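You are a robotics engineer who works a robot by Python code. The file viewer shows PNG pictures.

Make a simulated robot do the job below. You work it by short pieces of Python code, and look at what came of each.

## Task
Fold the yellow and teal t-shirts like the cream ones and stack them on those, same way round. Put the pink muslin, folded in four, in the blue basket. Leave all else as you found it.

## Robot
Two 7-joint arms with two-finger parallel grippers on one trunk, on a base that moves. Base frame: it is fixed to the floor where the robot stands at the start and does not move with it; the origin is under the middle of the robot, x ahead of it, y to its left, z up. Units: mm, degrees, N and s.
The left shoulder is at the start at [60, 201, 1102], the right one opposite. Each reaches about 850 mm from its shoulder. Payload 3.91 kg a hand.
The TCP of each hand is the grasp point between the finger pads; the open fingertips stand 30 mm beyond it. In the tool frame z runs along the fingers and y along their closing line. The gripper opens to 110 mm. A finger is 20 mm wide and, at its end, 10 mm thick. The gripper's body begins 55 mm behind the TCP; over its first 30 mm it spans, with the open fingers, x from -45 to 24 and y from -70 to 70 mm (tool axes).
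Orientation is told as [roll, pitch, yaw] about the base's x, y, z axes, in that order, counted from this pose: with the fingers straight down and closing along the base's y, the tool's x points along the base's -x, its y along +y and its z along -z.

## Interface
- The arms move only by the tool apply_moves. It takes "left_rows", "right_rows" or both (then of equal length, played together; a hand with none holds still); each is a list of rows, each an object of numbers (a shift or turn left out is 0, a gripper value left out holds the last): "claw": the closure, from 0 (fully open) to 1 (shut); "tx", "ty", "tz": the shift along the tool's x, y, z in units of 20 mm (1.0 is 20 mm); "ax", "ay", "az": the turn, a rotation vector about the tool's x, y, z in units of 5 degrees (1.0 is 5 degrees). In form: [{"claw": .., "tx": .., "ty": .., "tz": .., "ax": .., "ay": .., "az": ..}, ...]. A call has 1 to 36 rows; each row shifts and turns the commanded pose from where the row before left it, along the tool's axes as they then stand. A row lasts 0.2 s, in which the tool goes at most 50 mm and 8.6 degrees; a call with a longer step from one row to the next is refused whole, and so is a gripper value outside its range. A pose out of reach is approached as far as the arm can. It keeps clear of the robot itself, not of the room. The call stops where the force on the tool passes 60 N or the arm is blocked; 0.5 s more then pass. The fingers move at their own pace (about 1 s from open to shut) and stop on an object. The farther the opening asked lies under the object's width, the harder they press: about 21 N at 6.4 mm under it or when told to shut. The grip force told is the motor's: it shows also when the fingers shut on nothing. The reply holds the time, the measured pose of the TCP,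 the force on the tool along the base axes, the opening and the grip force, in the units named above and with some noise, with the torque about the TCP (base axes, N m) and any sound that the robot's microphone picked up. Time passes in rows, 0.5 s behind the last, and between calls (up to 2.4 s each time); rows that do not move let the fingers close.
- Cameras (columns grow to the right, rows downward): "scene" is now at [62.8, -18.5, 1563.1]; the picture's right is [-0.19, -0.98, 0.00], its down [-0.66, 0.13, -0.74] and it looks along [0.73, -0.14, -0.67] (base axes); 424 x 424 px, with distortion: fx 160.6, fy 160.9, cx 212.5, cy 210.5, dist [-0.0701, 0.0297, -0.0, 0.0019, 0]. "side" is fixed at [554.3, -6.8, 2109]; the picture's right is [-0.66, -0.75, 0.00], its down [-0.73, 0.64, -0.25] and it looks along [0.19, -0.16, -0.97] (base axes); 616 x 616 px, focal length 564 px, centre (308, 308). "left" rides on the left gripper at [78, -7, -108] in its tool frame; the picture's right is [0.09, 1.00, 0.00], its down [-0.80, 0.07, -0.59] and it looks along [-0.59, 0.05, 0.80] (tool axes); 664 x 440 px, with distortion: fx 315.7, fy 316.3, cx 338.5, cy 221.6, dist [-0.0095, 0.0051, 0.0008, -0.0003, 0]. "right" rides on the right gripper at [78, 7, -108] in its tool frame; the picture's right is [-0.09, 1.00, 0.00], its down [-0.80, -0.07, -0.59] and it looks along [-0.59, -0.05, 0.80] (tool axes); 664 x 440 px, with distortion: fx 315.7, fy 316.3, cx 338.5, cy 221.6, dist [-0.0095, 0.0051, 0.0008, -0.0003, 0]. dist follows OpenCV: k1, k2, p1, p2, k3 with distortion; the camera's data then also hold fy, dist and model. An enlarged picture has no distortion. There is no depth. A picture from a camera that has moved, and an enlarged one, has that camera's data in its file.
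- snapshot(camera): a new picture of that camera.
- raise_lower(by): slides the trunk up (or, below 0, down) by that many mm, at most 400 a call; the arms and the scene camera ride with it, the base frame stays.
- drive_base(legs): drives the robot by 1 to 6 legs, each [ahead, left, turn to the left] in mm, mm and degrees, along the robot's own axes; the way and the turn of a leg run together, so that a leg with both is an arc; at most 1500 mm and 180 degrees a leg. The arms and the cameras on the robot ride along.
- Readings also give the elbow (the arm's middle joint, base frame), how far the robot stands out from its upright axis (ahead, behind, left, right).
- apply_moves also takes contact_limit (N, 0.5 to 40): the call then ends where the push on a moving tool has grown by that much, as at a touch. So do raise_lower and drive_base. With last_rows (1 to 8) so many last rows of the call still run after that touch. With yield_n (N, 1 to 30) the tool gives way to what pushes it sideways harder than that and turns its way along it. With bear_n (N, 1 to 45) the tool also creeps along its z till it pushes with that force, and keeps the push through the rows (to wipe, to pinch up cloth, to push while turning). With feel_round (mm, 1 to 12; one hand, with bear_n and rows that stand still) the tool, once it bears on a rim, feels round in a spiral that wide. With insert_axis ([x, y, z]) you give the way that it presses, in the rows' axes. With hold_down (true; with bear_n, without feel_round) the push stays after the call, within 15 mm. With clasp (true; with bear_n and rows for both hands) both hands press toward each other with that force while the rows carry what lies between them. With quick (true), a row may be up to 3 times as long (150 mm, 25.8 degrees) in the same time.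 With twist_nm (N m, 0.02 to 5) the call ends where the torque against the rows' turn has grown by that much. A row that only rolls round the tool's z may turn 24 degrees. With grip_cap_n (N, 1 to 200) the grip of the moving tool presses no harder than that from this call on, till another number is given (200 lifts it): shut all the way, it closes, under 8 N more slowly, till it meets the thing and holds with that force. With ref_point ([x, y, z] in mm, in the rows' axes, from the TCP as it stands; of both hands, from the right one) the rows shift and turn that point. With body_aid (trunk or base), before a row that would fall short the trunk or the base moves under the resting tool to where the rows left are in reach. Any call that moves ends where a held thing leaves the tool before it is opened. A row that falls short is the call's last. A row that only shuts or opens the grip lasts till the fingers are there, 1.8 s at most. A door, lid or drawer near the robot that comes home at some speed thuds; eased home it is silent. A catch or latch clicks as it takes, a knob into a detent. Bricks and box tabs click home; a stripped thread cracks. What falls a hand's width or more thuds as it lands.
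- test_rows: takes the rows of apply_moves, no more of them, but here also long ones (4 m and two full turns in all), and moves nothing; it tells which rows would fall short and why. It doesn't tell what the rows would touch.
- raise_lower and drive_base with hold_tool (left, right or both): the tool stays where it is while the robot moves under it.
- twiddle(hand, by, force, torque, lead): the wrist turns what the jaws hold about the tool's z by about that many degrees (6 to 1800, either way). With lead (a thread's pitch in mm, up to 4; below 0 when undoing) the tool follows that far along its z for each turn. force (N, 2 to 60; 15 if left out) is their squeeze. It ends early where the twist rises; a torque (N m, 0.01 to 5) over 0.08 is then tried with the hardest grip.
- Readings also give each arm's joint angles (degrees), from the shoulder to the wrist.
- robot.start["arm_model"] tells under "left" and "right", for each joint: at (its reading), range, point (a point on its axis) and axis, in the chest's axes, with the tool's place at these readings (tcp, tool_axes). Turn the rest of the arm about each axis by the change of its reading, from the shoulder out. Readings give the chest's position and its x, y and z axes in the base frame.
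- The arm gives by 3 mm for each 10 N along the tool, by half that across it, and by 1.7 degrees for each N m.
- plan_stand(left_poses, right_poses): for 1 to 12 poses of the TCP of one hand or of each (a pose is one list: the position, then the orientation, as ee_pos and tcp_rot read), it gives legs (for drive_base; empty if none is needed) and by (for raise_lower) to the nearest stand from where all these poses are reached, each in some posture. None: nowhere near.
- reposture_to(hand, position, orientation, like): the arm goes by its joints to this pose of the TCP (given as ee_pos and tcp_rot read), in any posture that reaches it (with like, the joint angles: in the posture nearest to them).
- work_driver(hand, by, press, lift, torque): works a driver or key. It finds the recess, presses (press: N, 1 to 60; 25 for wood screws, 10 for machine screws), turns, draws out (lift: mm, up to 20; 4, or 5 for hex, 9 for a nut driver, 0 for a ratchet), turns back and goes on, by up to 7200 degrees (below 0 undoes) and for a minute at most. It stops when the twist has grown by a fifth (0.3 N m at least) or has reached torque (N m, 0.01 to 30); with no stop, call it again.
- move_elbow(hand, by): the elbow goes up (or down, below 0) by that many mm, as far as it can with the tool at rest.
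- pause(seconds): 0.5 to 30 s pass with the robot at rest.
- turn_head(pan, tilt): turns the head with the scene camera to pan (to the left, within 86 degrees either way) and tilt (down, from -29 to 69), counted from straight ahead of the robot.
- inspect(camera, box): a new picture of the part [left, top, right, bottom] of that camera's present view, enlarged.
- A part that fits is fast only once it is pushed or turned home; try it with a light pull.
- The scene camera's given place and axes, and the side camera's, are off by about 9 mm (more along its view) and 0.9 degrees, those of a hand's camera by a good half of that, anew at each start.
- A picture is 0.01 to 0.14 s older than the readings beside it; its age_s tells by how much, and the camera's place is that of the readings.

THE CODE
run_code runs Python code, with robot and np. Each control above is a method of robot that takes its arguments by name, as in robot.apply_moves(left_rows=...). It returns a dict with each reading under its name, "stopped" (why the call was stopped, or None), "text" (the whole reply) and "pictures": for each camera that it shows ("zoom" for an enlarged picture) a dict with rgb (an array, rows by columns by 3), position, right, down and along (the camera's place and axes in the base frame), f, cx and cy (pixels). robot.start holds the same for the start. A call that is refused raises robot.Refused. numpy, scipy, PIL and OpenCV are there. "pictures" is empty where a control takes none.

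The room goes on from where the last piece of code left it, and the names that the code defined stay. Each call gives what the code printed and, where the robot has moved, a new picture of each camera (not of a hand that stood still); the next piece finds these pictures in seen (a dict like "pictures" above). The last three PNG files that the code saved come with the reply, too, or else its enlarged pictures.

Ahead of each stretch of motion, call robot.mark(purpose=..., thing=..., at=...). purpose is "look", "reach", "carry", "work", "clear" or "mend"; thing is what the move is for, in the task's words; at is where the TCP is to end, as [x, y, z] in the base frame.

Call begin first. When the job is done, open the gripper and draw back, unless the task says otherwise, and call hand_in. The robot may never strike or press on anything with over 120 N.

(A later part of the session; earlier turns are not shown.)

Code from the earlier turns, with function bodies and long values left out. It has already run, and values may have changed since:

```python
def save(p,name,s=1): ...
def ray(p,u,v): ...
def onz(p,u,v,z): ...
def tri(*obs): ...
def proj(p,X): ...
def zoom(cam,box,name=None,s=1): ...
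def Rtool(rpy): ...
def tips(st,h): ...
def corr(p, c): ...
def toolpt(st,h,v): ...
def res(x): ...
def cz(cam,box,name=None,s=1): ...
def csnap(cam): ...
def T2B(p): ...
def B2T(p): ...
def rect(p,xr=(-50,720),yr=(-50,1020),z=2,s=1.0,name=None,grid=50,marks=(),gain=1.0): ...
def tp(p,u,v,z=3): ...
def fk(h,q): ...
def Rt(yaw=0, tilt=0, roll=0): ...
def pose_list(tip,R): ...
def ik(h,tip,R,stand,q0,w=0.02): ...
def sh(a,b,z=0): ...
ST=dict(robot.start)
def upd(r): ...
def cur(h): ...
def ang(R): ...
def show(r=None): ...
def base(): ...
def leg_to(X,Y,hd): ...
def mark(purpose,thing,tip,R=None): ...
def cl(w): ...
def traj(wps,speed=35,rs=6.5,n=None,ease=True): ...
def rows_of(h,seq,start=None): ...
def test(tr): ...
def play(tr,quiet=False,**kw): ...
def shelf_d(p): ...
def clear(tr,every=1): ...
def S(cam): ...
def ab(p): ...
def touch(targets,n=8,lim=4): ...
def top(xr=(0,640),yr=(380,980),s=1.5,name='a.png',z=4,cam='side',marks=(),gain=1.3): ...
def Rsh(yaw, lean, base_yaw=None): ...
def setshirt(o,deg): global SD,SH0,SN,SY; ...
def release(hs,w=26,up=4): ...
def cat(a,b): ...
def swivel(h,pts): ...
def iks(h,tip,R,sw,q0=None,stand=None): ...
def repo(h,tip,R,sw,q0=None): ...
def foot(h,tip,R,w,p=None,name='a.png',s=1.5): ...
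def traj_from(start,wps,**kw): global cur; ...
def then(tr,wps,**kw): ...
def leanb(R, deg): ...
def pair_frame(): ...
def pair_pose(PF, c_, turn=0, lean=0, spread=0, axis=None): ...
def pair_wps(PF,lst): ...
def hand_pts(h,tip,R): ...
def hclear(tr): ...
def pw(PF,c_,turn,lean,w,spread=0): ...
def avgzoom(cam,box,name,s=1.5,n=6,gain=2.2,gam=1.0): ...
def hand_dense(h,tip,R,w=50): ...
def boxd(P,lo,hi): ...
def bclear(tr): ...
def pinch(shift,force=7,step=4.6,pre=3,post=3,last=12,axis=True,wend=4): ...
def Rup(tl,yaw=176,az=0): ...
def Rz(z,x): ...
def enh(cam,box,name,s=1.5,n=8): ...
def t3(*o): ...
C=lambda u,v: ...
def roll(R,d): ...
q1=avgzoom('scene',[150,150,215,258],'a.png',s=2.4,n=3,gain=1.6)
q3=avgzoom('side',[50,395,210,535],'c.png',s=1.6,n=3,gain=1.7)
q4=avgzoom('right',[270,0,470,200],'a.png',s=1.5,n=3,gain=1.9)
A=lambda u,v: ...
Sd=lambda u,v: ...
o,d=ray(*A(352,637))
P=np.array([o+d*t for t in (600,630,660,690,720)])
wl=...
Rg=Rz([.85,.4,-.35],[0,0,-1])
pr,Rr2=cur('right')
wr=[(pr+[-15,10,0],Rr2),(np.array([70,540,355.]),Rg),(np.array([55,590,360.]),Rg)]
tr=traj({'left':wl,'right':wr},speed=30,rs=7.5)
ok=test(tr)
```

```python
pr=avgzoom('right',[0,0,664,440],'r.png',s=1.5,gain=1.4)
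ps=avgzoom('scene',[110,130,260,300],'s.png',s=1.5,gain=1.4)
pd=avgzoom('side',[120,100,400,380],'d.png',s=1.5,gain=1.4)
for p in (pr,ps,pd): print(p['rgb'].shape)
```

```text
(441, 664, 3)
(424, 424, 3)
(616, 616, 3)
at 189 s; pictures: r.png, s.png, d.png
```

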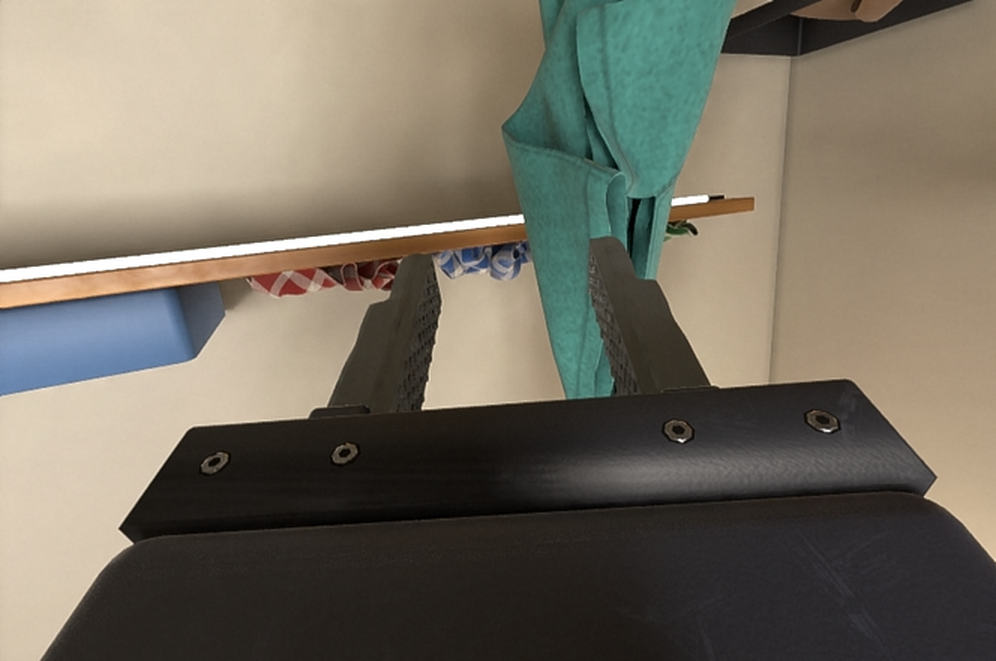

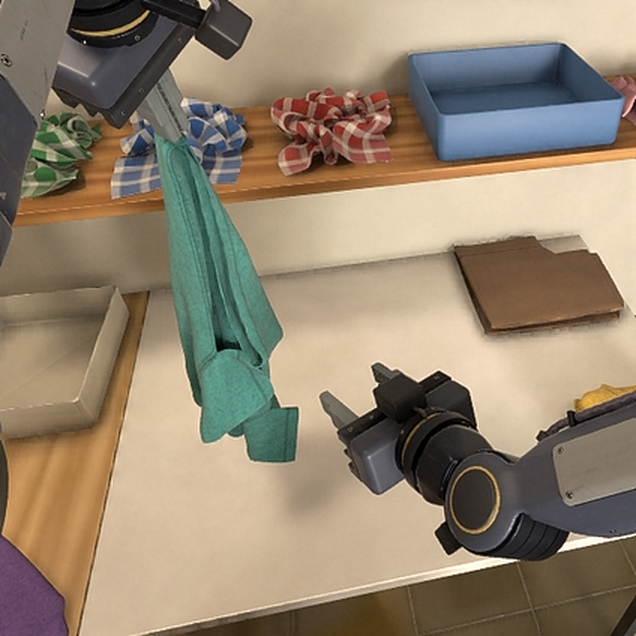

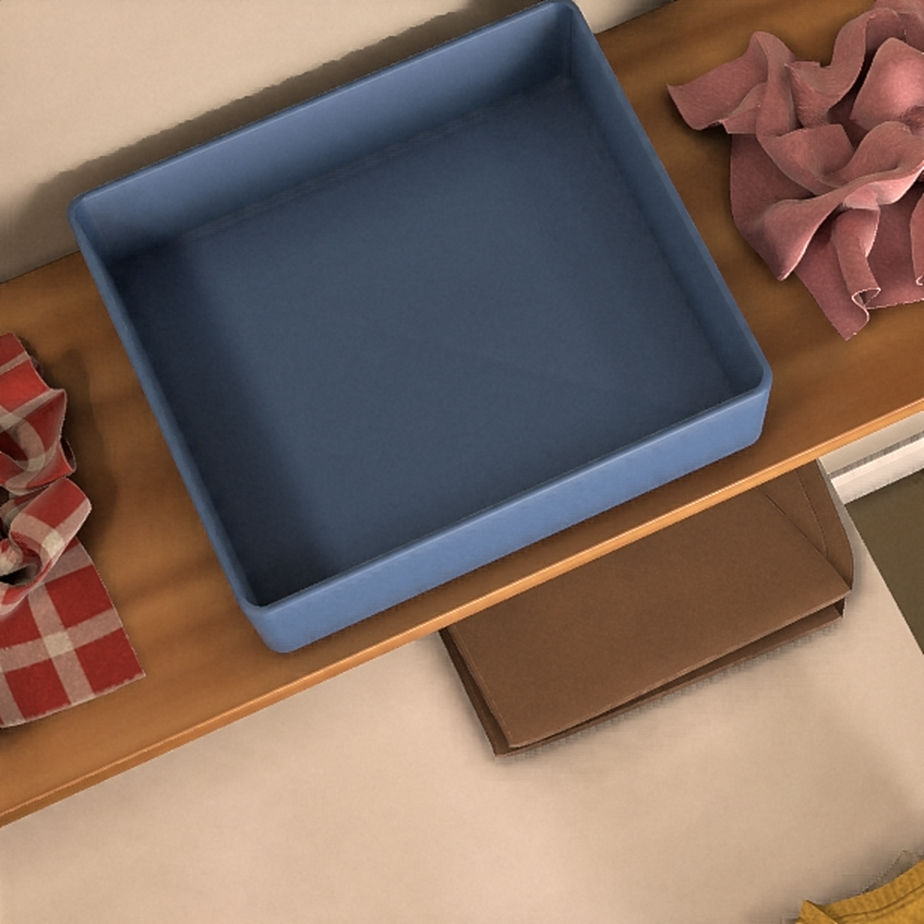

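```python
pr=avgzoom('right',[310,20,490,200],'r.png',s=2,gain=1.6)
ps=avgzoom('scene',[135,175,205,245],'s.png',s=2,gain=1.6)
pd0=csnap('side'); print(proj(pd0,np.array([150,675,317.])))
u,v=proj(pd0,np.array([150,675,317.]))[:2]
print(u,v)
pd=avgzoom('side',[int(u-70),int(v-70),int(u+70),int(v+70)],'d.png',s=1.4,gain=1.6)
for p in (pr,ps,pd): print(p['rgb'].shape)
```

```text
[[209.41653161 728.86741429]]
Traceback (most recent call last):
  File "code84", line 5, in <module>
    u,v=proj(pd0,np.array([150,675,317.]))[:2]
    ^^^
ValueError: not enough values to unpack (expected 2, got 1)
at 189 s; pictures: r.png, s.png
```

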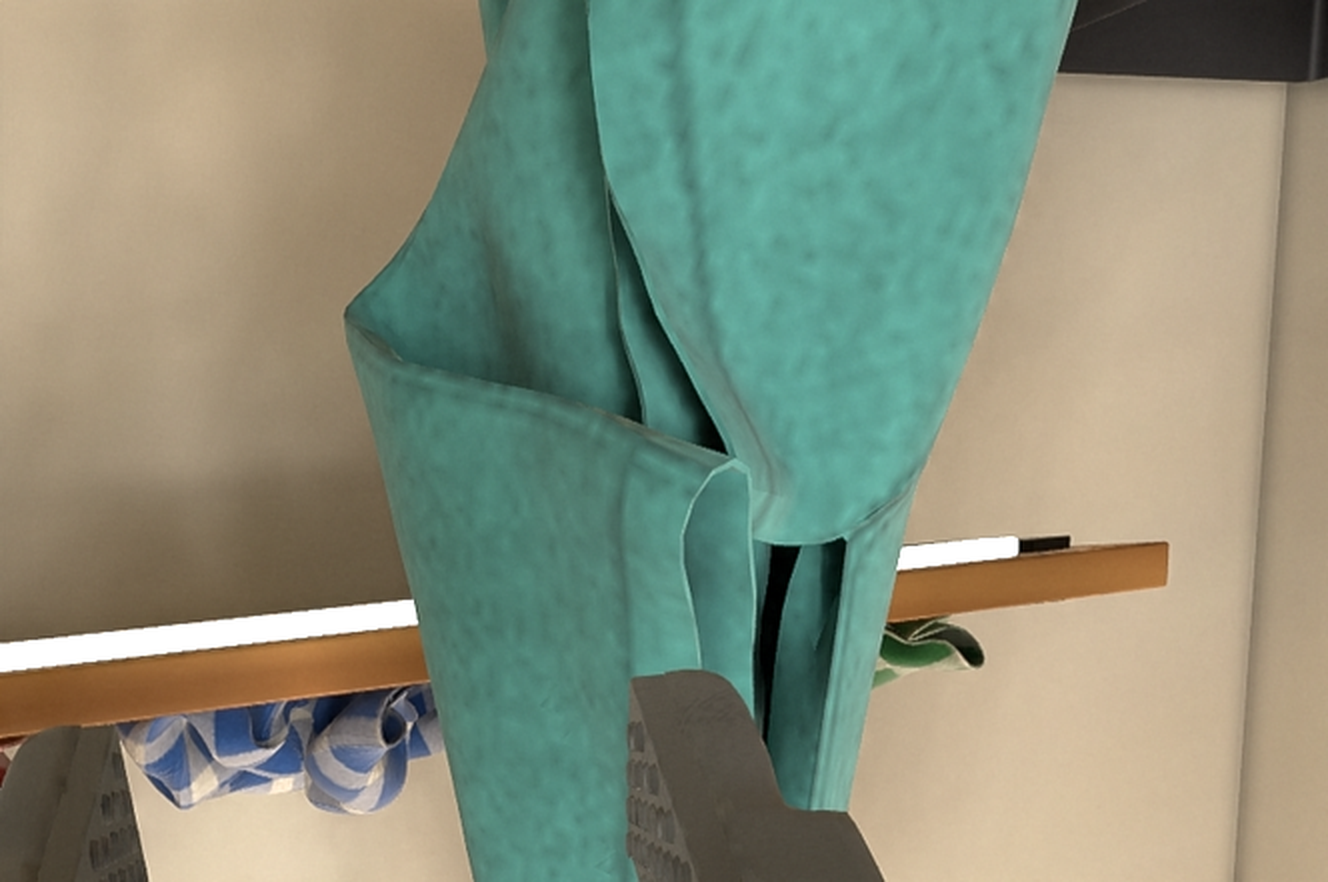

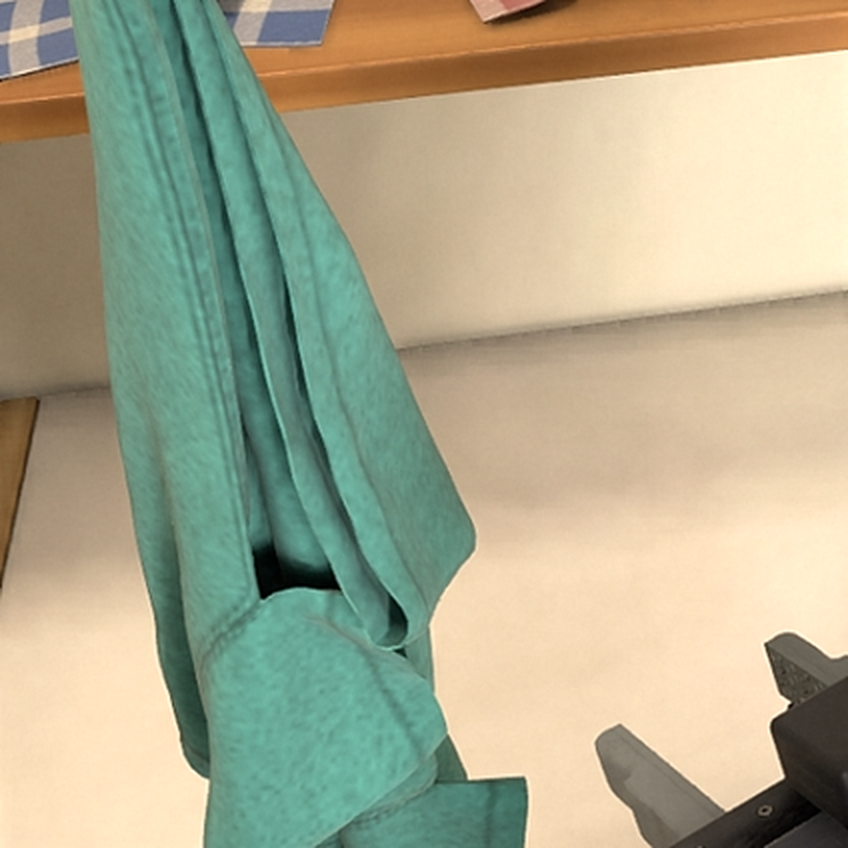

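```python
print(pr['rgb'].shape, pr['cx'],pr['cy'],pr['f'], ps['rgb'].shape, ps['cx'],ps['f'])
print(proj(pr,np.array([150,675,317.])),proj(ps,np.array([150,675,317.])))
for k in (1,2):
    print(k,t3((pr,730/k,462/k),(ps,392/k,645/k)), t3((pr,348/k,315/k),(ps,472/k,543/k)))
```

```text
(441, 664, 3) 181.2 493.0 768.7 (424, 424, 3) 468.2 949.9
[[-691.48050224 2040.00611215]] [[  85.31429561 1567.67125757]]
1 (array([-92.7, 574.1, 335.2]), [28.9, 28.9]) (array([-73.3, 538.8, 336.8]), [0.7, 0.7])
2 (array([127.3, 689.4, 327.7]), [0.1, 0.1]) (array([210.9, 664.2, 290.5]), [3.1, 3.1])
at 189 s; pictures: none, as the robot has not moved
```

```python
k=2
for a,b in [((845,540),(260,600)),((752,525),(345,597)),((915,490),(205,660)),((685,540),(410,600)),((750,540),(345,590)),((625,450),(440,590)),((600,150),(440,705))]:
    print(a,b,t3((pr,a[0]/k,a[1]/k),(ps,b[0]/k,b[1]/k)))
print(cur('right')[1].round(2), cur('left')[1].round(2))
print(ST.keys())
pl=avgzoom('left',[0,0,664,440],'l.png',s=1.5,gain=1.5)
```

```text
(845, 540) (260, 600) (array([145.1, 729.9, 341.8]), [1.4, 1.4])
(752, 525) (345, 597) (array([141.9, 703.9, 338.4]), [0.8, 0.8])
(915, 490) (205, 660) (array([136.5, 746.1, 331.8]), [7.4, 7.4])
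(685, 540) (410, 600) (array([133.5, 682.5, 340.1]), [1.8, 1.8])
(750, 540) (345, 590) (array([142.4, 703.5, 341. ]), [1.0, 1.0])
(625, 450) (440, 590) (array([147.2, 676.9, 325.8]), [4.9, 4.9])
(600, 150) (440, 705) (array([143.8, 680.4, 276.7]), [2.6, 2.6])
[[-0.32 -0.43  0.84]
 [-0.15  0.9   0.4 ]
 [-0.94 -0.   -0.35]] [[-0.5  -0.71  0.5 ]
 [-0.82  0.58 -0.  ]
 [-0.29 -0.41 -0.87]]
dict_keys(['stopped', 'text', 't', 'left_ee_pos', 'left_tcp_rot', 'left_force', 'left_torque', 'left_grip_width', 'left_gripper_force', 'left_joint angles', 'left_elbow', 'right_ee_pos', 'right_tcp_rot', 'right_force', 'right_torque', 'right_grip_width', 'right_gripper_force', 'right_joint angles', 'right_elbow', 'trunk travel left (down, up)', 'robot x, y, heading', 'stands out', 'chest position', 'chest axes', 'head pan, tilt', 'pictures', 'arm_model', "left joints allow a turn about the tool's z of", "right joints allow a turn about the tool's z of", 'stopped in row 7 (left hand)', 'left_mean force', 'right_mean force', 'stopped in row 5 (right hand)', 'stopped in row 9 (right hand)'])
at 189 s; pictures: l.png
```

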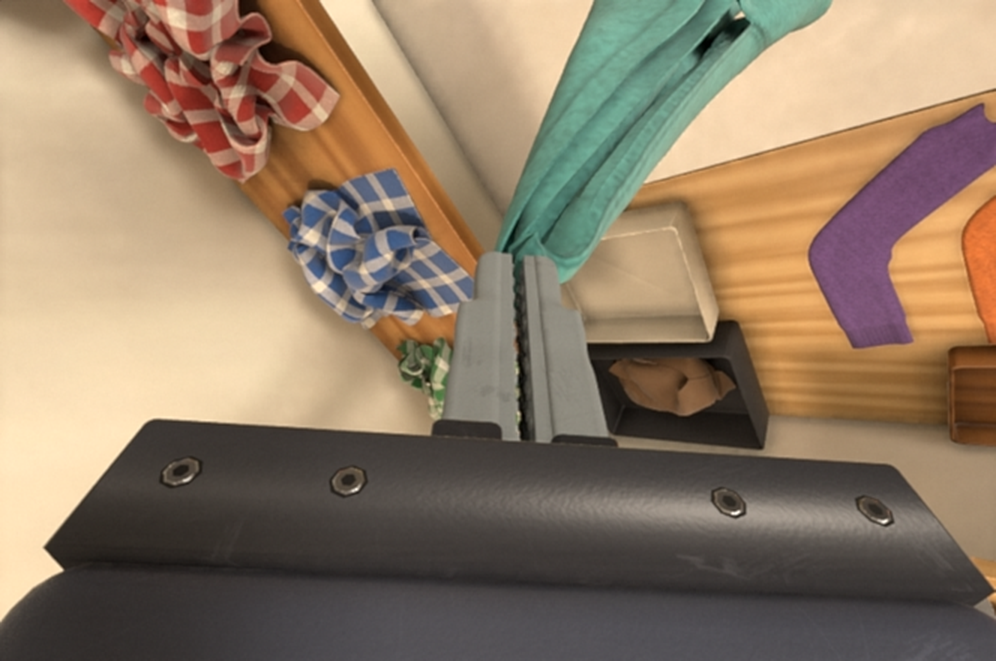

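```python
Rc=cur('right')[1]
def Rhead(hd,pit):
    z=np.array([np.cos(np.radians(hd))*np.cos(np.radians(pit)),np.sin(np.radians(hd))*np.cos(np.radians(pit)),np.sin(np.radians(pit))])
    y=np.array([-np.sin(np.radians(hd)),np.cos(np.radians(hd)),0]); x=np.cross(y,z)
    return np.stack([x,y,z],1)
print(Rhead(25,-20).round(2))
Rg2=Rhead(8,-12)
tg=np.array([166,693,346.]); pre=tg-62*Rg2[:,2]
tr=traj({'right':[(pre,Rg2,44)]},speed=25)
print(pre,test(tr))
tr2=then(tr,{'right':[(tg,Rg2,44)]},speed=15)
print(test(tr2))
```

```text
[[-0.31 -0.42  0.85]
 [-0.14  0.91  0.4 ]
 [-0.94  0.   -0.34]]
7 rows: every row is in reach
[105.9450432  684.55982624 358.89052483] True
14 rows: every row is in reach
True
at 189 s; pictures: scene, side
```

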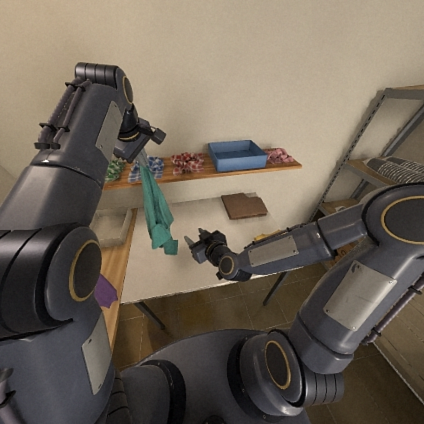

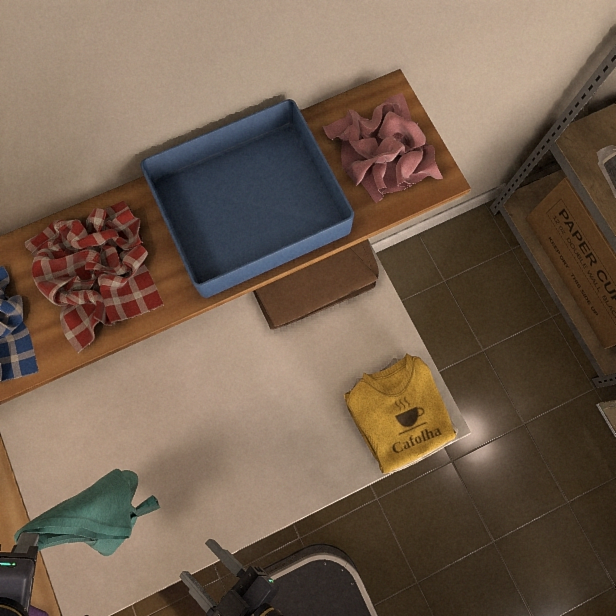

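```python
mark('reach','teal t-shirt',tg,Rg2)
r=play(tr)
pr=avgzoom('right',[220,40,460,260],'r.png',s=1.8,gain=1.6)
ps=avgzoom('scene',[135,185,205,255],'s.png',s=2,gain=1.6)
```

```text
t 191.7 stopped None []
  left tip [178.2 712.1 590.4] ytr [ 58.5  16.6 -25.1] F [ 0.2 -0.  -0.6] w 2.0 g 21.2 elb [-229.  750.  680.] q [-56.  37. -58.  48.   8.  82.  62.]
  right tip [105.7 684.3 359.8] ytr [ 7.7 78.   0.5] F [-0.4 -0.6 -0.6] w 44.5 g 0.1 elb [-106.  413.  610.] q [-20.  48.  34. 120.  43. -80. -51.]
at 192 s; pictures: scene, right, side, r.png, s.png
```

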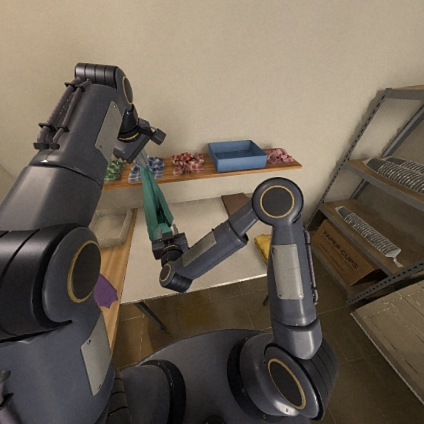

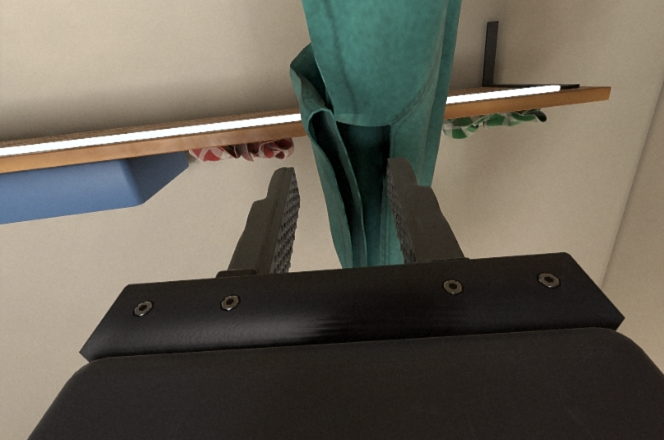

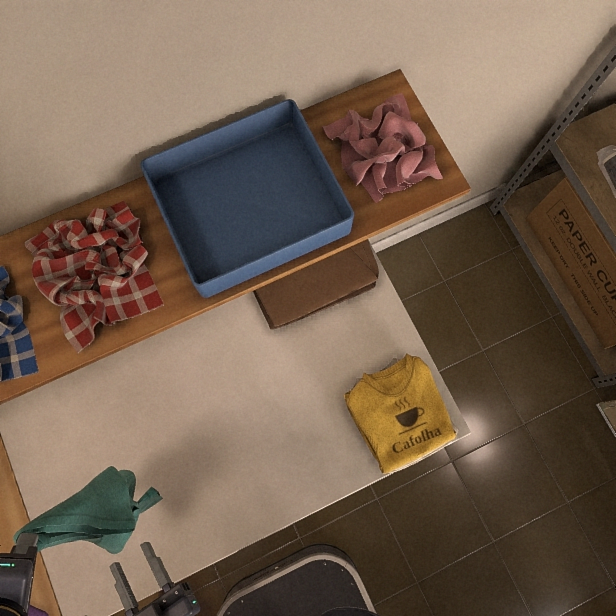

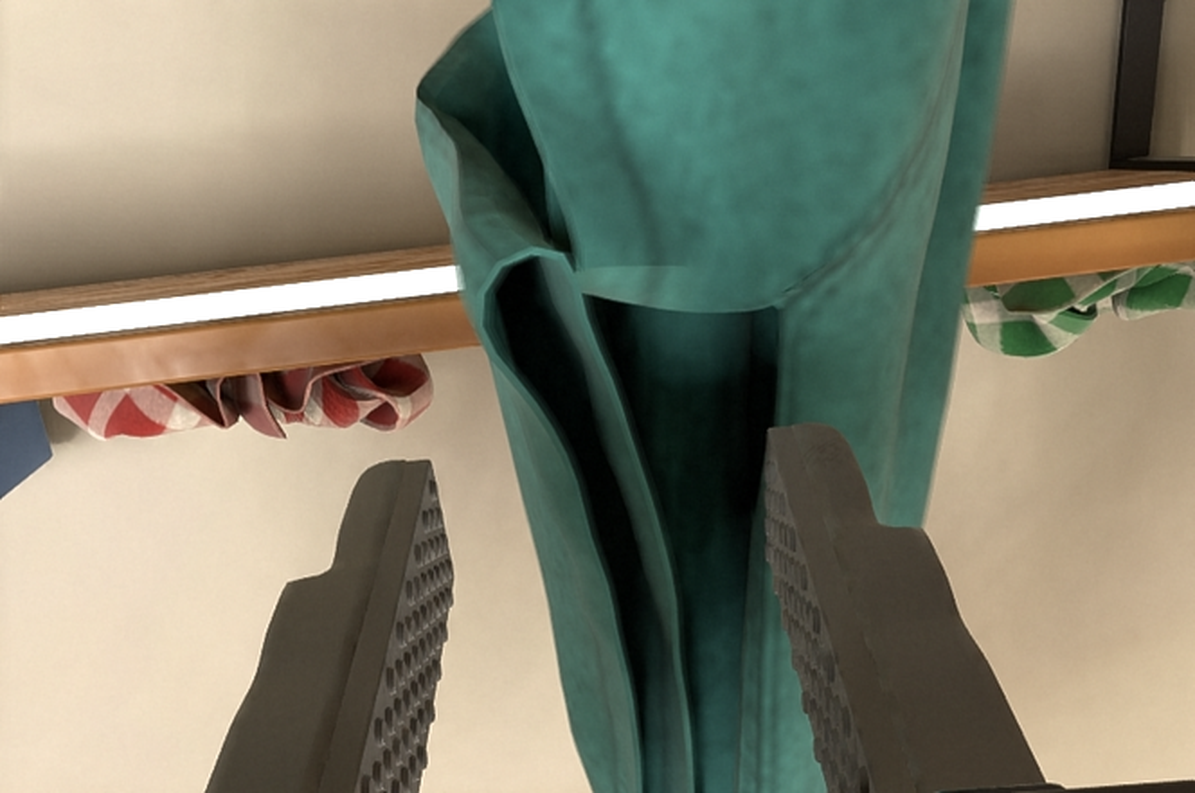

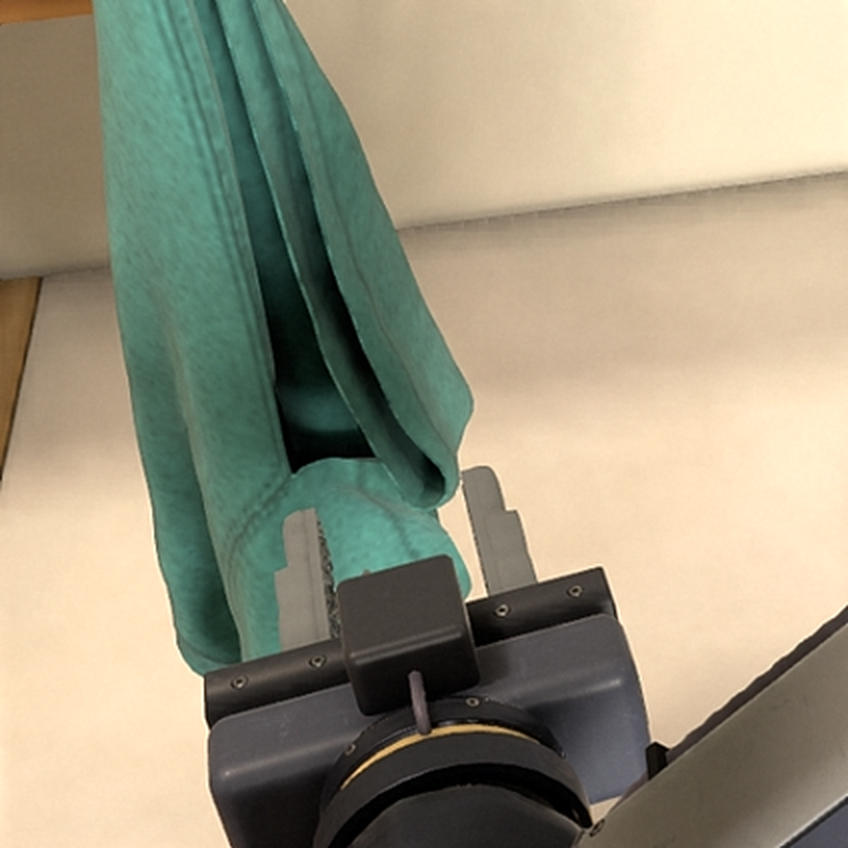

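```python
for a,b in [((535,255),(435,505)),((610,370),(372,455)),((487,330),(447,472)),((780,305),(290,472)),((680,310),(340,460)),((418,92),(472,405)),((655,500),(345,400)),((560,440),(385,410))]:
    print(a,b,t3((pr,a[0]/1.8,a[1]/1.8),(ps,b[0]/2,b[1]/2)))
print('fingers',t3((pr,440/1.8,470/1.8),(ps,462/2,470/2)),t3((pr,768/1.8,440/1.8),(ps,315/2,510/2)), cur('right')[0])
```

```text
(535, 255) (435, 505) (array([133.5, 678.2, 328.1]), [2.3, 2.3])
(610, 370) (372, 455) (array([142. , 692.4, 348.2]), [1.0, 1.0])
(487, 330) (447, 472) (array([138.1, 671.1, 338.8]), [1.1, 1.1])
(780, 305) (290, 472) (array([146.1, 721.8, 341.6]), [0.3, 0.3])
(680, 310) (340, 460) (array([149. , 705.3, 341. ]), [0.3, 0.3])
(418, 92) (472, 405) (array([207.2, 666.2, 301.9]), [0.3, 0.3])
(655, 500) (345, 400) (array([145.4, 697.6, 372.2]), [0.2, 0.2])
(560, 440) (385, 410) (array([149.8, 684.6, 360.8]), [2.0, 2.0])
fingers (array([121.4, 662.3, 355.8]), [0.2, 0.2]) (array([113.5, 709.9, 355.4]), [0.1, 0.1]) [105.65250135 684.25613655 359.76288677]
at 192 s; pictures: none, as the robot has not moved
```

```python
tg=np.array([172,687,348.])
mark('reach','teal t-shirt',tg,Rg2)
tr=traj({'right':[(tg-40*Rg2[:,2],Rg2,42),(tg,Rg2,42)]},speed=15)
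r=play(tr)
pr=avgzoom('right',[220,40,460,260],'r.png',s=1.8,gain=1.6)
ps=avgzoom('scene',[135,185,205,255],'s.png',s=2,gain=1.6)
```

```text
t 193.8 stopped None []
  left tip [177.9 712.7 590.5] ytr [ 58.5  16.6 -25.1] F [ 0.  -0.1 -1. ] w 2.0 g 21.2 elb [-230.  751.  680.] q [-56.  36. -58.  48.   8.  82.  62.]
  right tip [172.9 686.9 347.2] ytr [ 8.  78.2 -0.1] F [-0.1 -0.7 -0.5] w 41.3 g 0.2 elb [-85. 410. 587.] q [-16.  52.  31. 110.  37. -72. -54.]
at 195 s; pictures: scene, right, side, r.png, s.png
```

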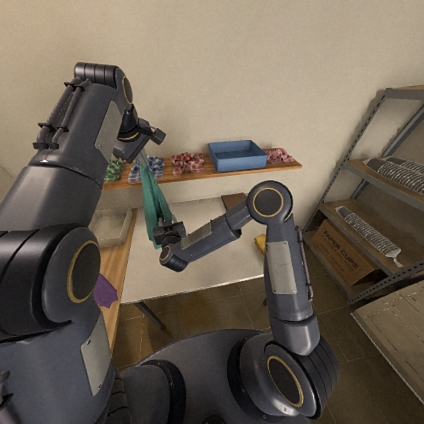

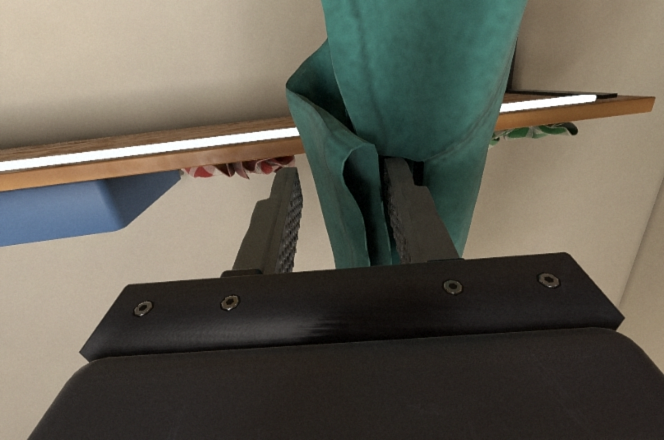

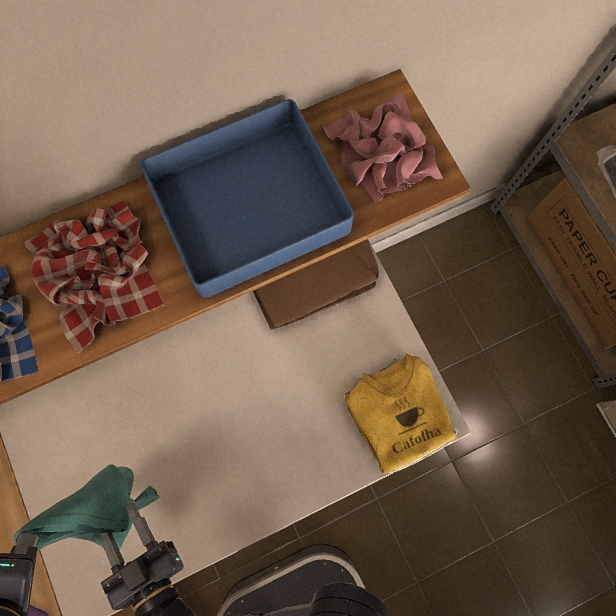

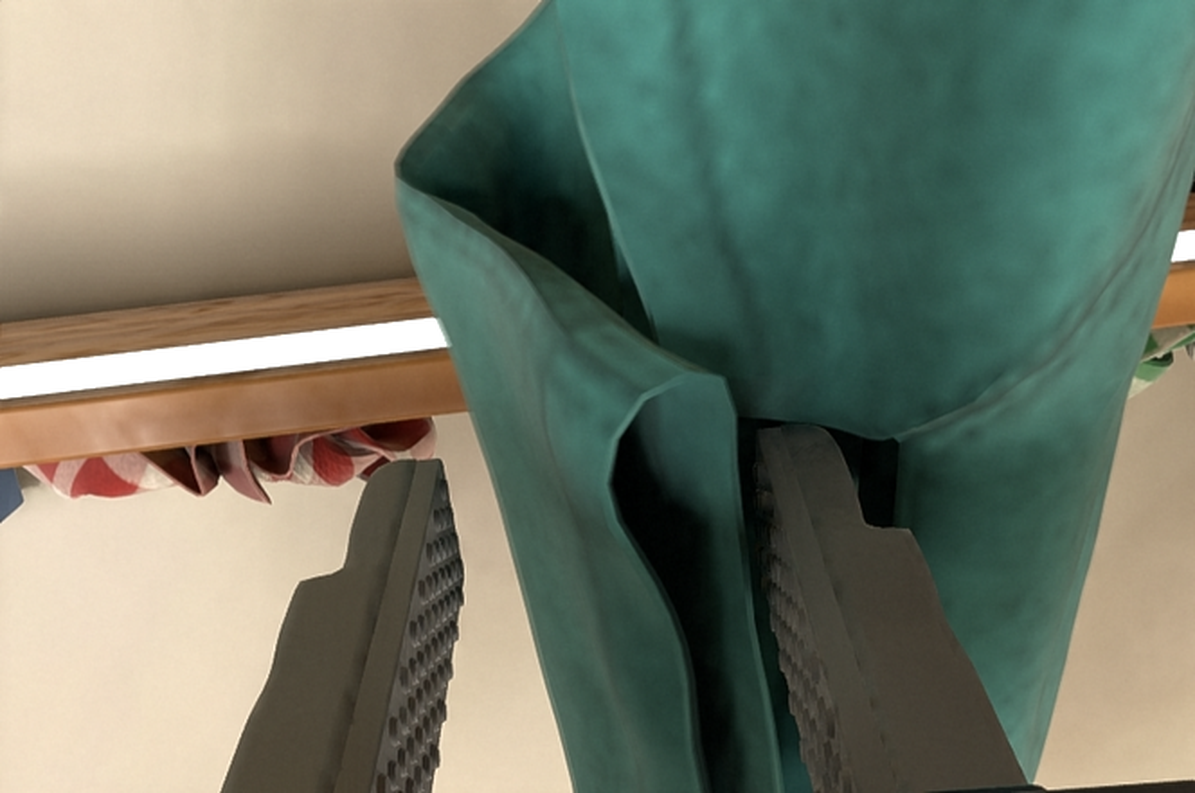

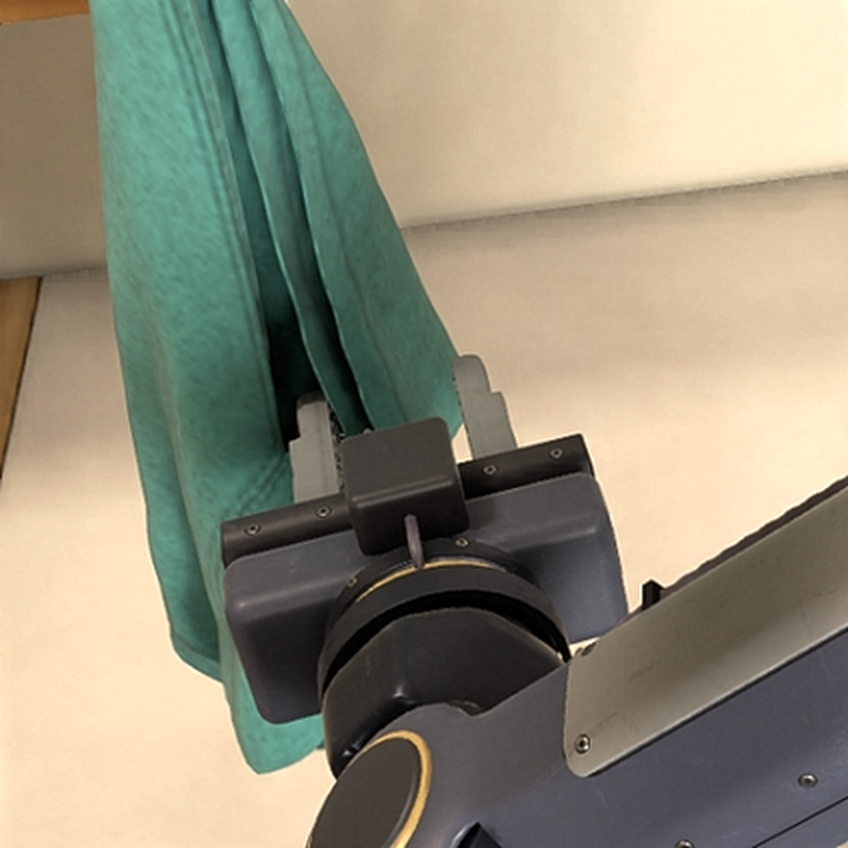

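```python
def curve_match(p1,pts1,k1,p2,pt2,k2):
    pts1=np.array(pts1,float); best=None
    for i in range(len(pts1)-1):
        for t in np.linspace(0,1,20):
            q=pts1[i]*(1-t)+pts1[i+1]*t
            X,e=t3((p1,q[0]/k1,q[1]/k1),(p2,pt2[0]/k2,pt2[1]/k2))
            if best is None or e[0]<best[1]: best=(X,e[0],q)
    return best
L=[(725,380),(737,420),(745,560),(765,680),(778,790)]; Rr=[(650,395),(612,470),(620,520),(670,620),(695,700),(700,790)]
print(curve_match(pr,L,1.8,ps,(335,415),2), curve_match(pr,L,1.8,ps,(305,345),2))
print(curve_match(pr,Rr,1.8,ps,(365,420),2), curve_match(pr,Rr,1.8,ps,(345,370),2))
print(t3((pr,397/1.8,170/1.8),(ps,462/2,400/2)))
```

```text
(array([148.7, 702.7, 362.5]), 0.0, array([761.84210526, 661.05263158])) (array([159.5, 707.4, 386. ]), 0.4, array([775.94736842, 772.63157895]))
(array([143.8, 692.7, 362.9]), 0.0, array([692.36842105, 691.57894737])) (array([151. , 695. , 380.2]), 0.8, array([699.47368421, 780.52631579]))
(array([208.8, 666.8, 302.9]), [2.5, 2.5])
at 195 s; pictures: none, as the robot has not moved
```

```python
r=robot.apply_moves(right_rows=[{'claw':0.75},{'claw':0.86},{'claw':1.0},{}]); upd(r); show(r)
pr=avgzoom('right',[220,40,460,260],'r.png',s=1.8,gain=1.6)
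```

```text
t 197.2 stopped None []
  left tip [177.8 712.7 590.5] ytr [ 58.5  16.6 -25.1] F [ 0.  -0.1 -1. ] w 2.0 g 21.1 elb [-230.  751.  680.] q [-56.  36. -58.  48.   8.  82.  62.]
  right tip [173.  686.8 348.1] ytr [ 7.9 78.  -0. ] F [-0.  -0.7 -0.6] w 2.7 g 21.2 elb [-85. 409. 588.] q [-16.  52.  31. 110.  38. -71. -54.]
at 198 s; pictures: scene, right, side, r.png
```

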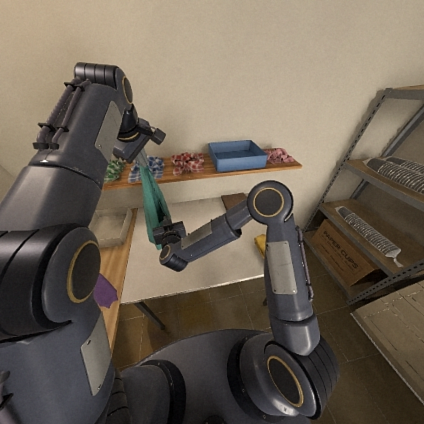

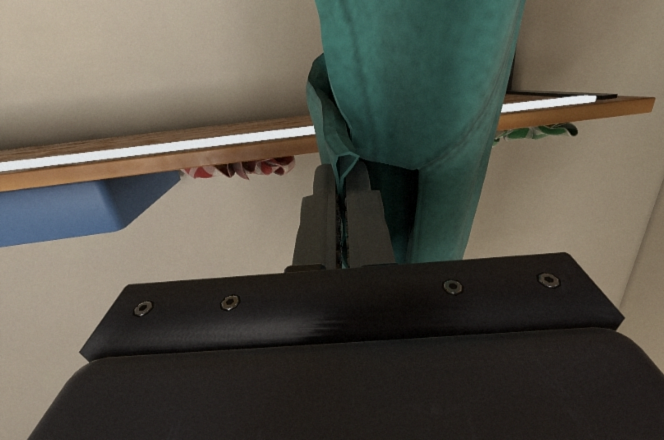

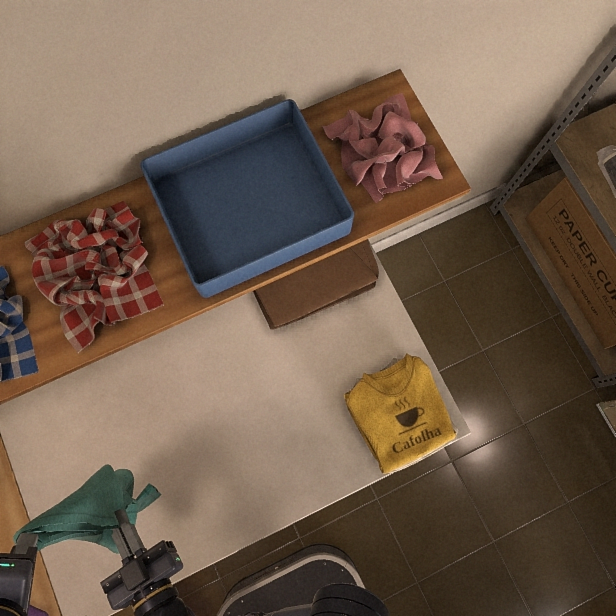

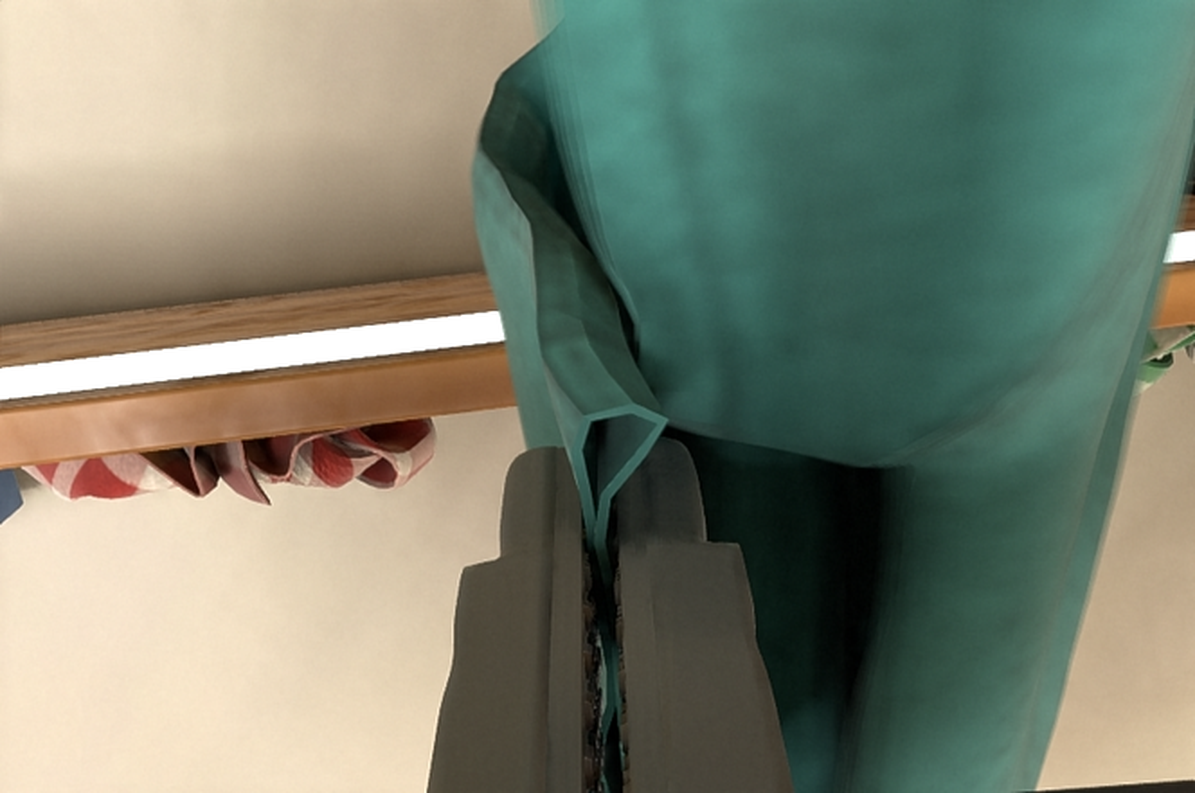

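```python
pl=avgzoom('left',[290,70,440,220],'l.png',s=1.8,gain=1.6)
ps=avgzoom('scene',[125,140,175,190],'s.png',s=2,gain=1.6)
pd=avgzoom('side',[0,490,100,590],'d.png',s=1.4,gain=1.6)
```

```text
at 199 s; pictures: l.png, s.png, d.png
```

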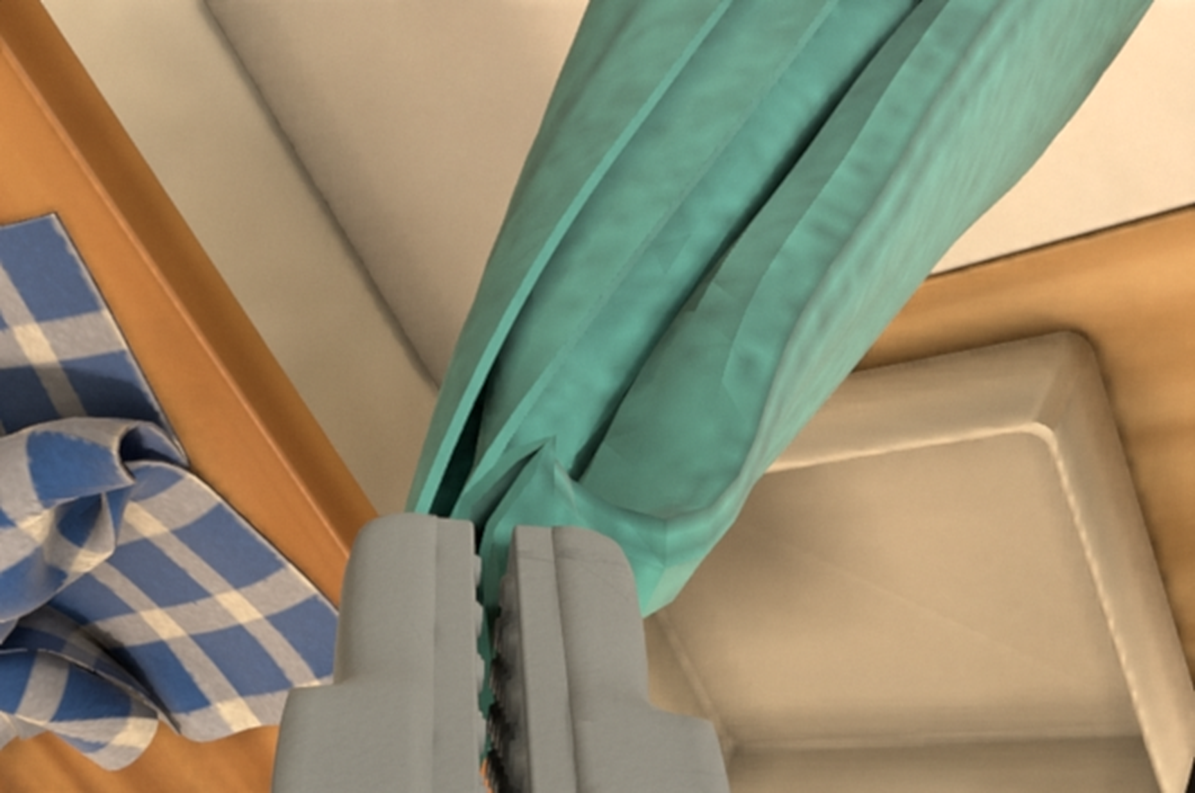

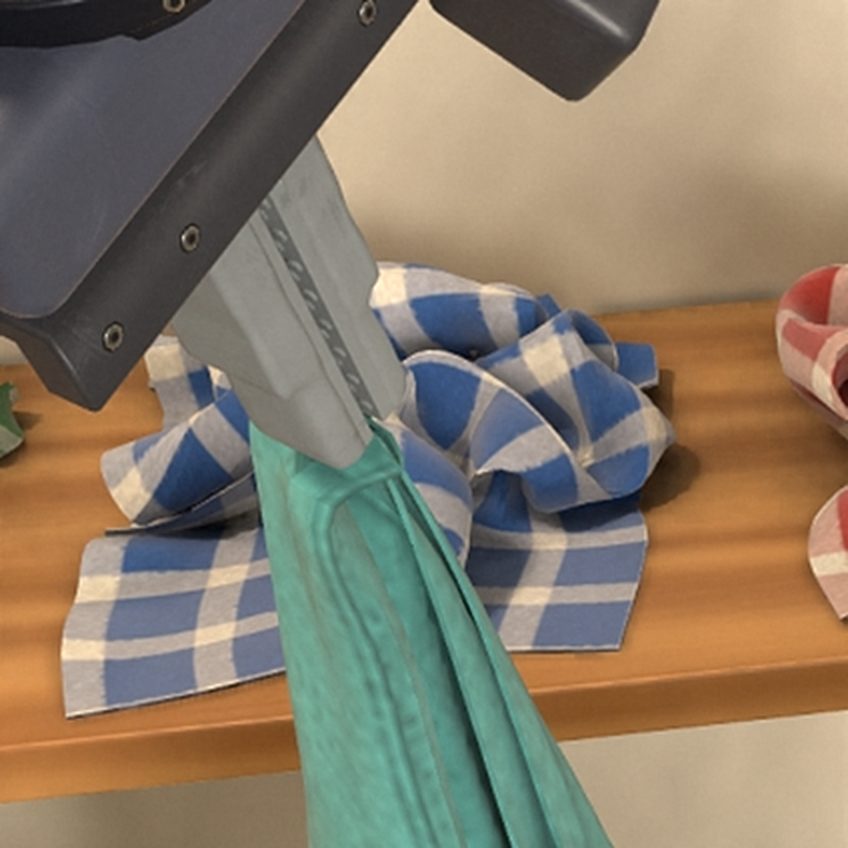

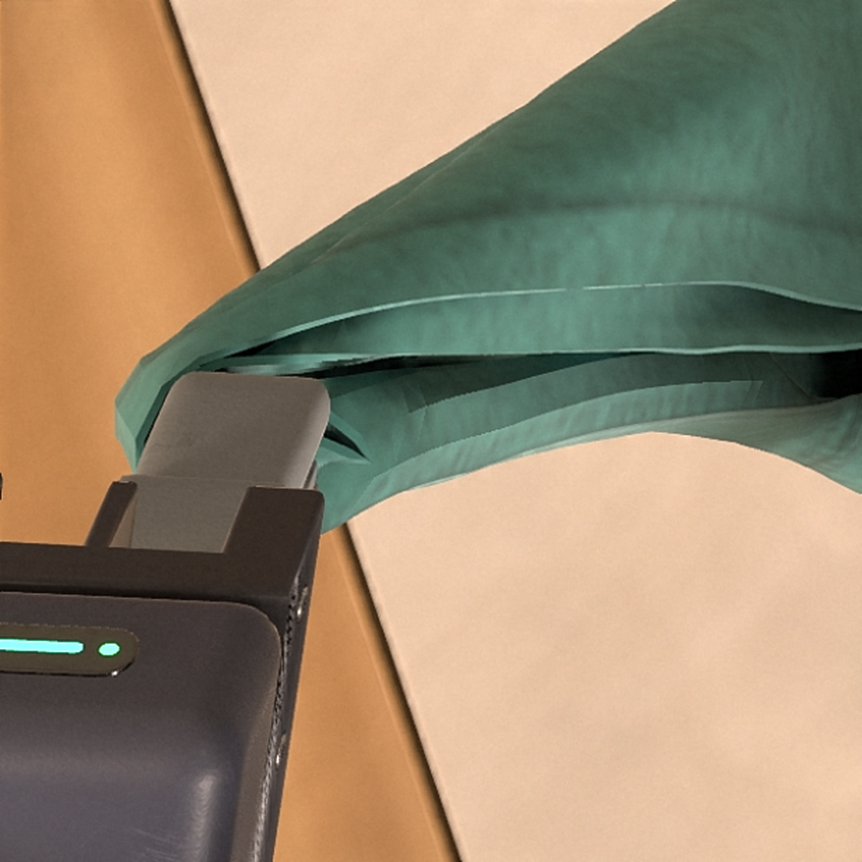

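```python
am=robot.start['arm_model']['left']
print([j['range'] for j in am['joints']] if 'joints' in am else am)
YC=612
def both(X,Z,lean,d,yc=None):
    yc=YC if yc is None else yc
    return {'left':(np.array([X,yc+d/2,Z]),Rsh(-90,lean,0)),'right':(np.array([X,yc-d/2,Z]),Rsh(90,lean,0))}
B1=both(20,540,50,275)
wps={'left':[(np.array([140,725,590.]),Rsh(0,35,0)),(np.array([80,742,570.]),Rsh(-50,42,0)),B1['left']],
     'right':[(np.array([140,590,385.]),roll(Rhead(5,-22),-30)),(np.array([80,505,460.]),Rsh(125,55,0)),B1['right']]}
for a,b in zip(wps['left'],wps['right']): print(np.linalg.norm(a[0]-b[0]).round(), b[1][:,0].round(2), b[1][:,2].round(2))
tr=traj(wps,speed=30,rs=7)
print(test(tr))
```

```text
{'at': [-53.2, 12.72, -3.22, 70.14, -13.23, 112.3, 46.38], 'range': [[-129.0, 129.0], [-84.0, 118.0], [-147.0, 147.0], [2.0, 152.0], [-164.0, 164.0], [-115.0, 115.0], [-172.0, 172.0]], 'point': [[59.0, 146.5, -150.9], [58.9, 201.7, 0.2], [72.1, 218.8, 99.3], [103.1, 258.8, 330.4], [166.5, 191.7, 368.3], [301.3, 48.9, 448.7], [301.5, 49.2, 378.7]], 'axis': [[-0.001, 0.3431, 0.9393], [0.801, 0.5626, -0.2047], [-0.1309, -0.1691, -0.9769], [0.7669, 0.6072, -0.2079], [-0.6354, 0.6727, -0.3791], [0.7259, 0.6878, 0.004], [-0.0027, -0.003, 1.0]], 'slides': [False, False, False, False, False, False, False], 'tcp': [301.9, 49.6, 243.7], 'tool_axes': [[-1.0, 0.0027, -0.0027], [0.0027, 1.0, 0.003], [0.0027, 0.003, -1.0]]}
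245.0 [-0.28 -0.53 -0.8 ] [ 0.92  0.08 -0.37]
261.0 [ 0.33 -0.82  0.47] [ 0.82  0.   -0.57]
275.0 [-0. -1. -0.] [ 0.77  0.   -0.64]
30 rows: every row is in reach
True
at 199 s; pictures: scene, side
```

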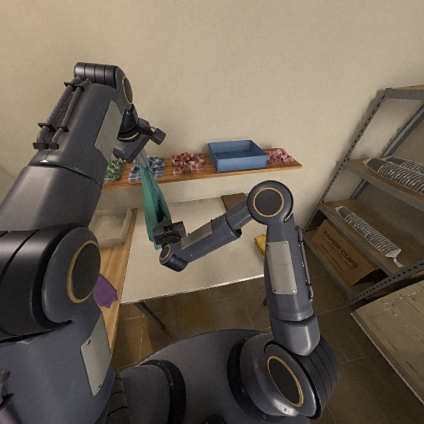

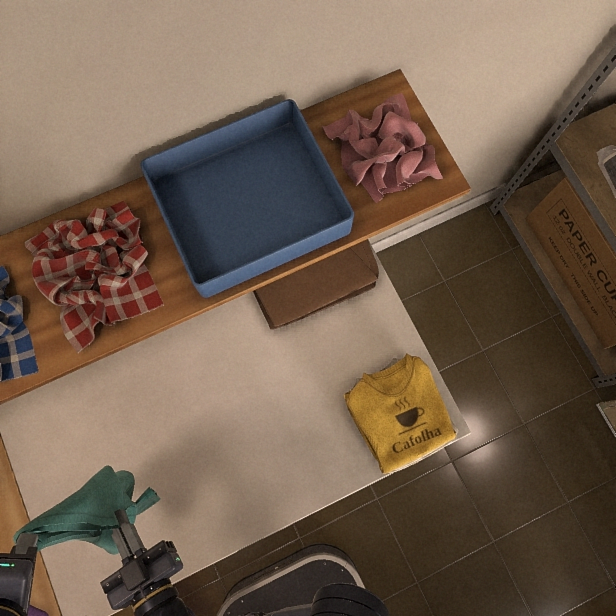

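```python
B1=both(20,545,48,258)
wps={'left':[(np.array([140,722,590.]),Rsh(0,35,0)),(np.array([80,735,572.]),Rsh(-50,42,0)),B1['left']],
     'right':[(np.array([140,592,390.]),roll(Rhead(5,-22),-30)),(np.array([80,512,465.]),Rsh(68,55,0)),B1['right']]}
tr=traj(wps,speed=30,rs=7)
print(tr.keys() if isinstance(tr,dict) else type(tr))
print([round(float(np.linalg.norm(a[0]-b[0]))) for a,b in zip(tr['left'],tr['right'])])
if test(tr):
    mark('work','teal t-shirt',*B1['right'])
    r=play(tr)
    ps=avgzoom('scene',[110,130,330,350],'s.png',s=2,gain=1.5)
```

```text
dict_keys(['left', 'right'])
[243, 242, 241, 240, 239, 238, 238, 238, 239, 239, 240, 241, 243, 244, 246, 247, 248, 249, 251, 253, 255, 257, 258]
23 rows: every row is in reach
t 206.2 stopped None []
  left tip [ 20.5 739.4 545. ] ytr [-90.   -0.2  48.3] F [ 0.3 -0.1 -0.6] w 2.0 g 21.7 elb [-335.  989.  657.] q [-95. -11. -42. 106. -59.  71. -32.]
  right tip [ 17.6 483.8 544.3] ytr [ 89.7  -0.1 -48.3] F [ 0.4  0.  -1. ] w 2.7 g 20.8 elb [-469.  485.  672.] q [-126.   40. -121.  107.   13.   47.  -90.]
at 207 s; pictures: scene, right, left, side, s.png
```

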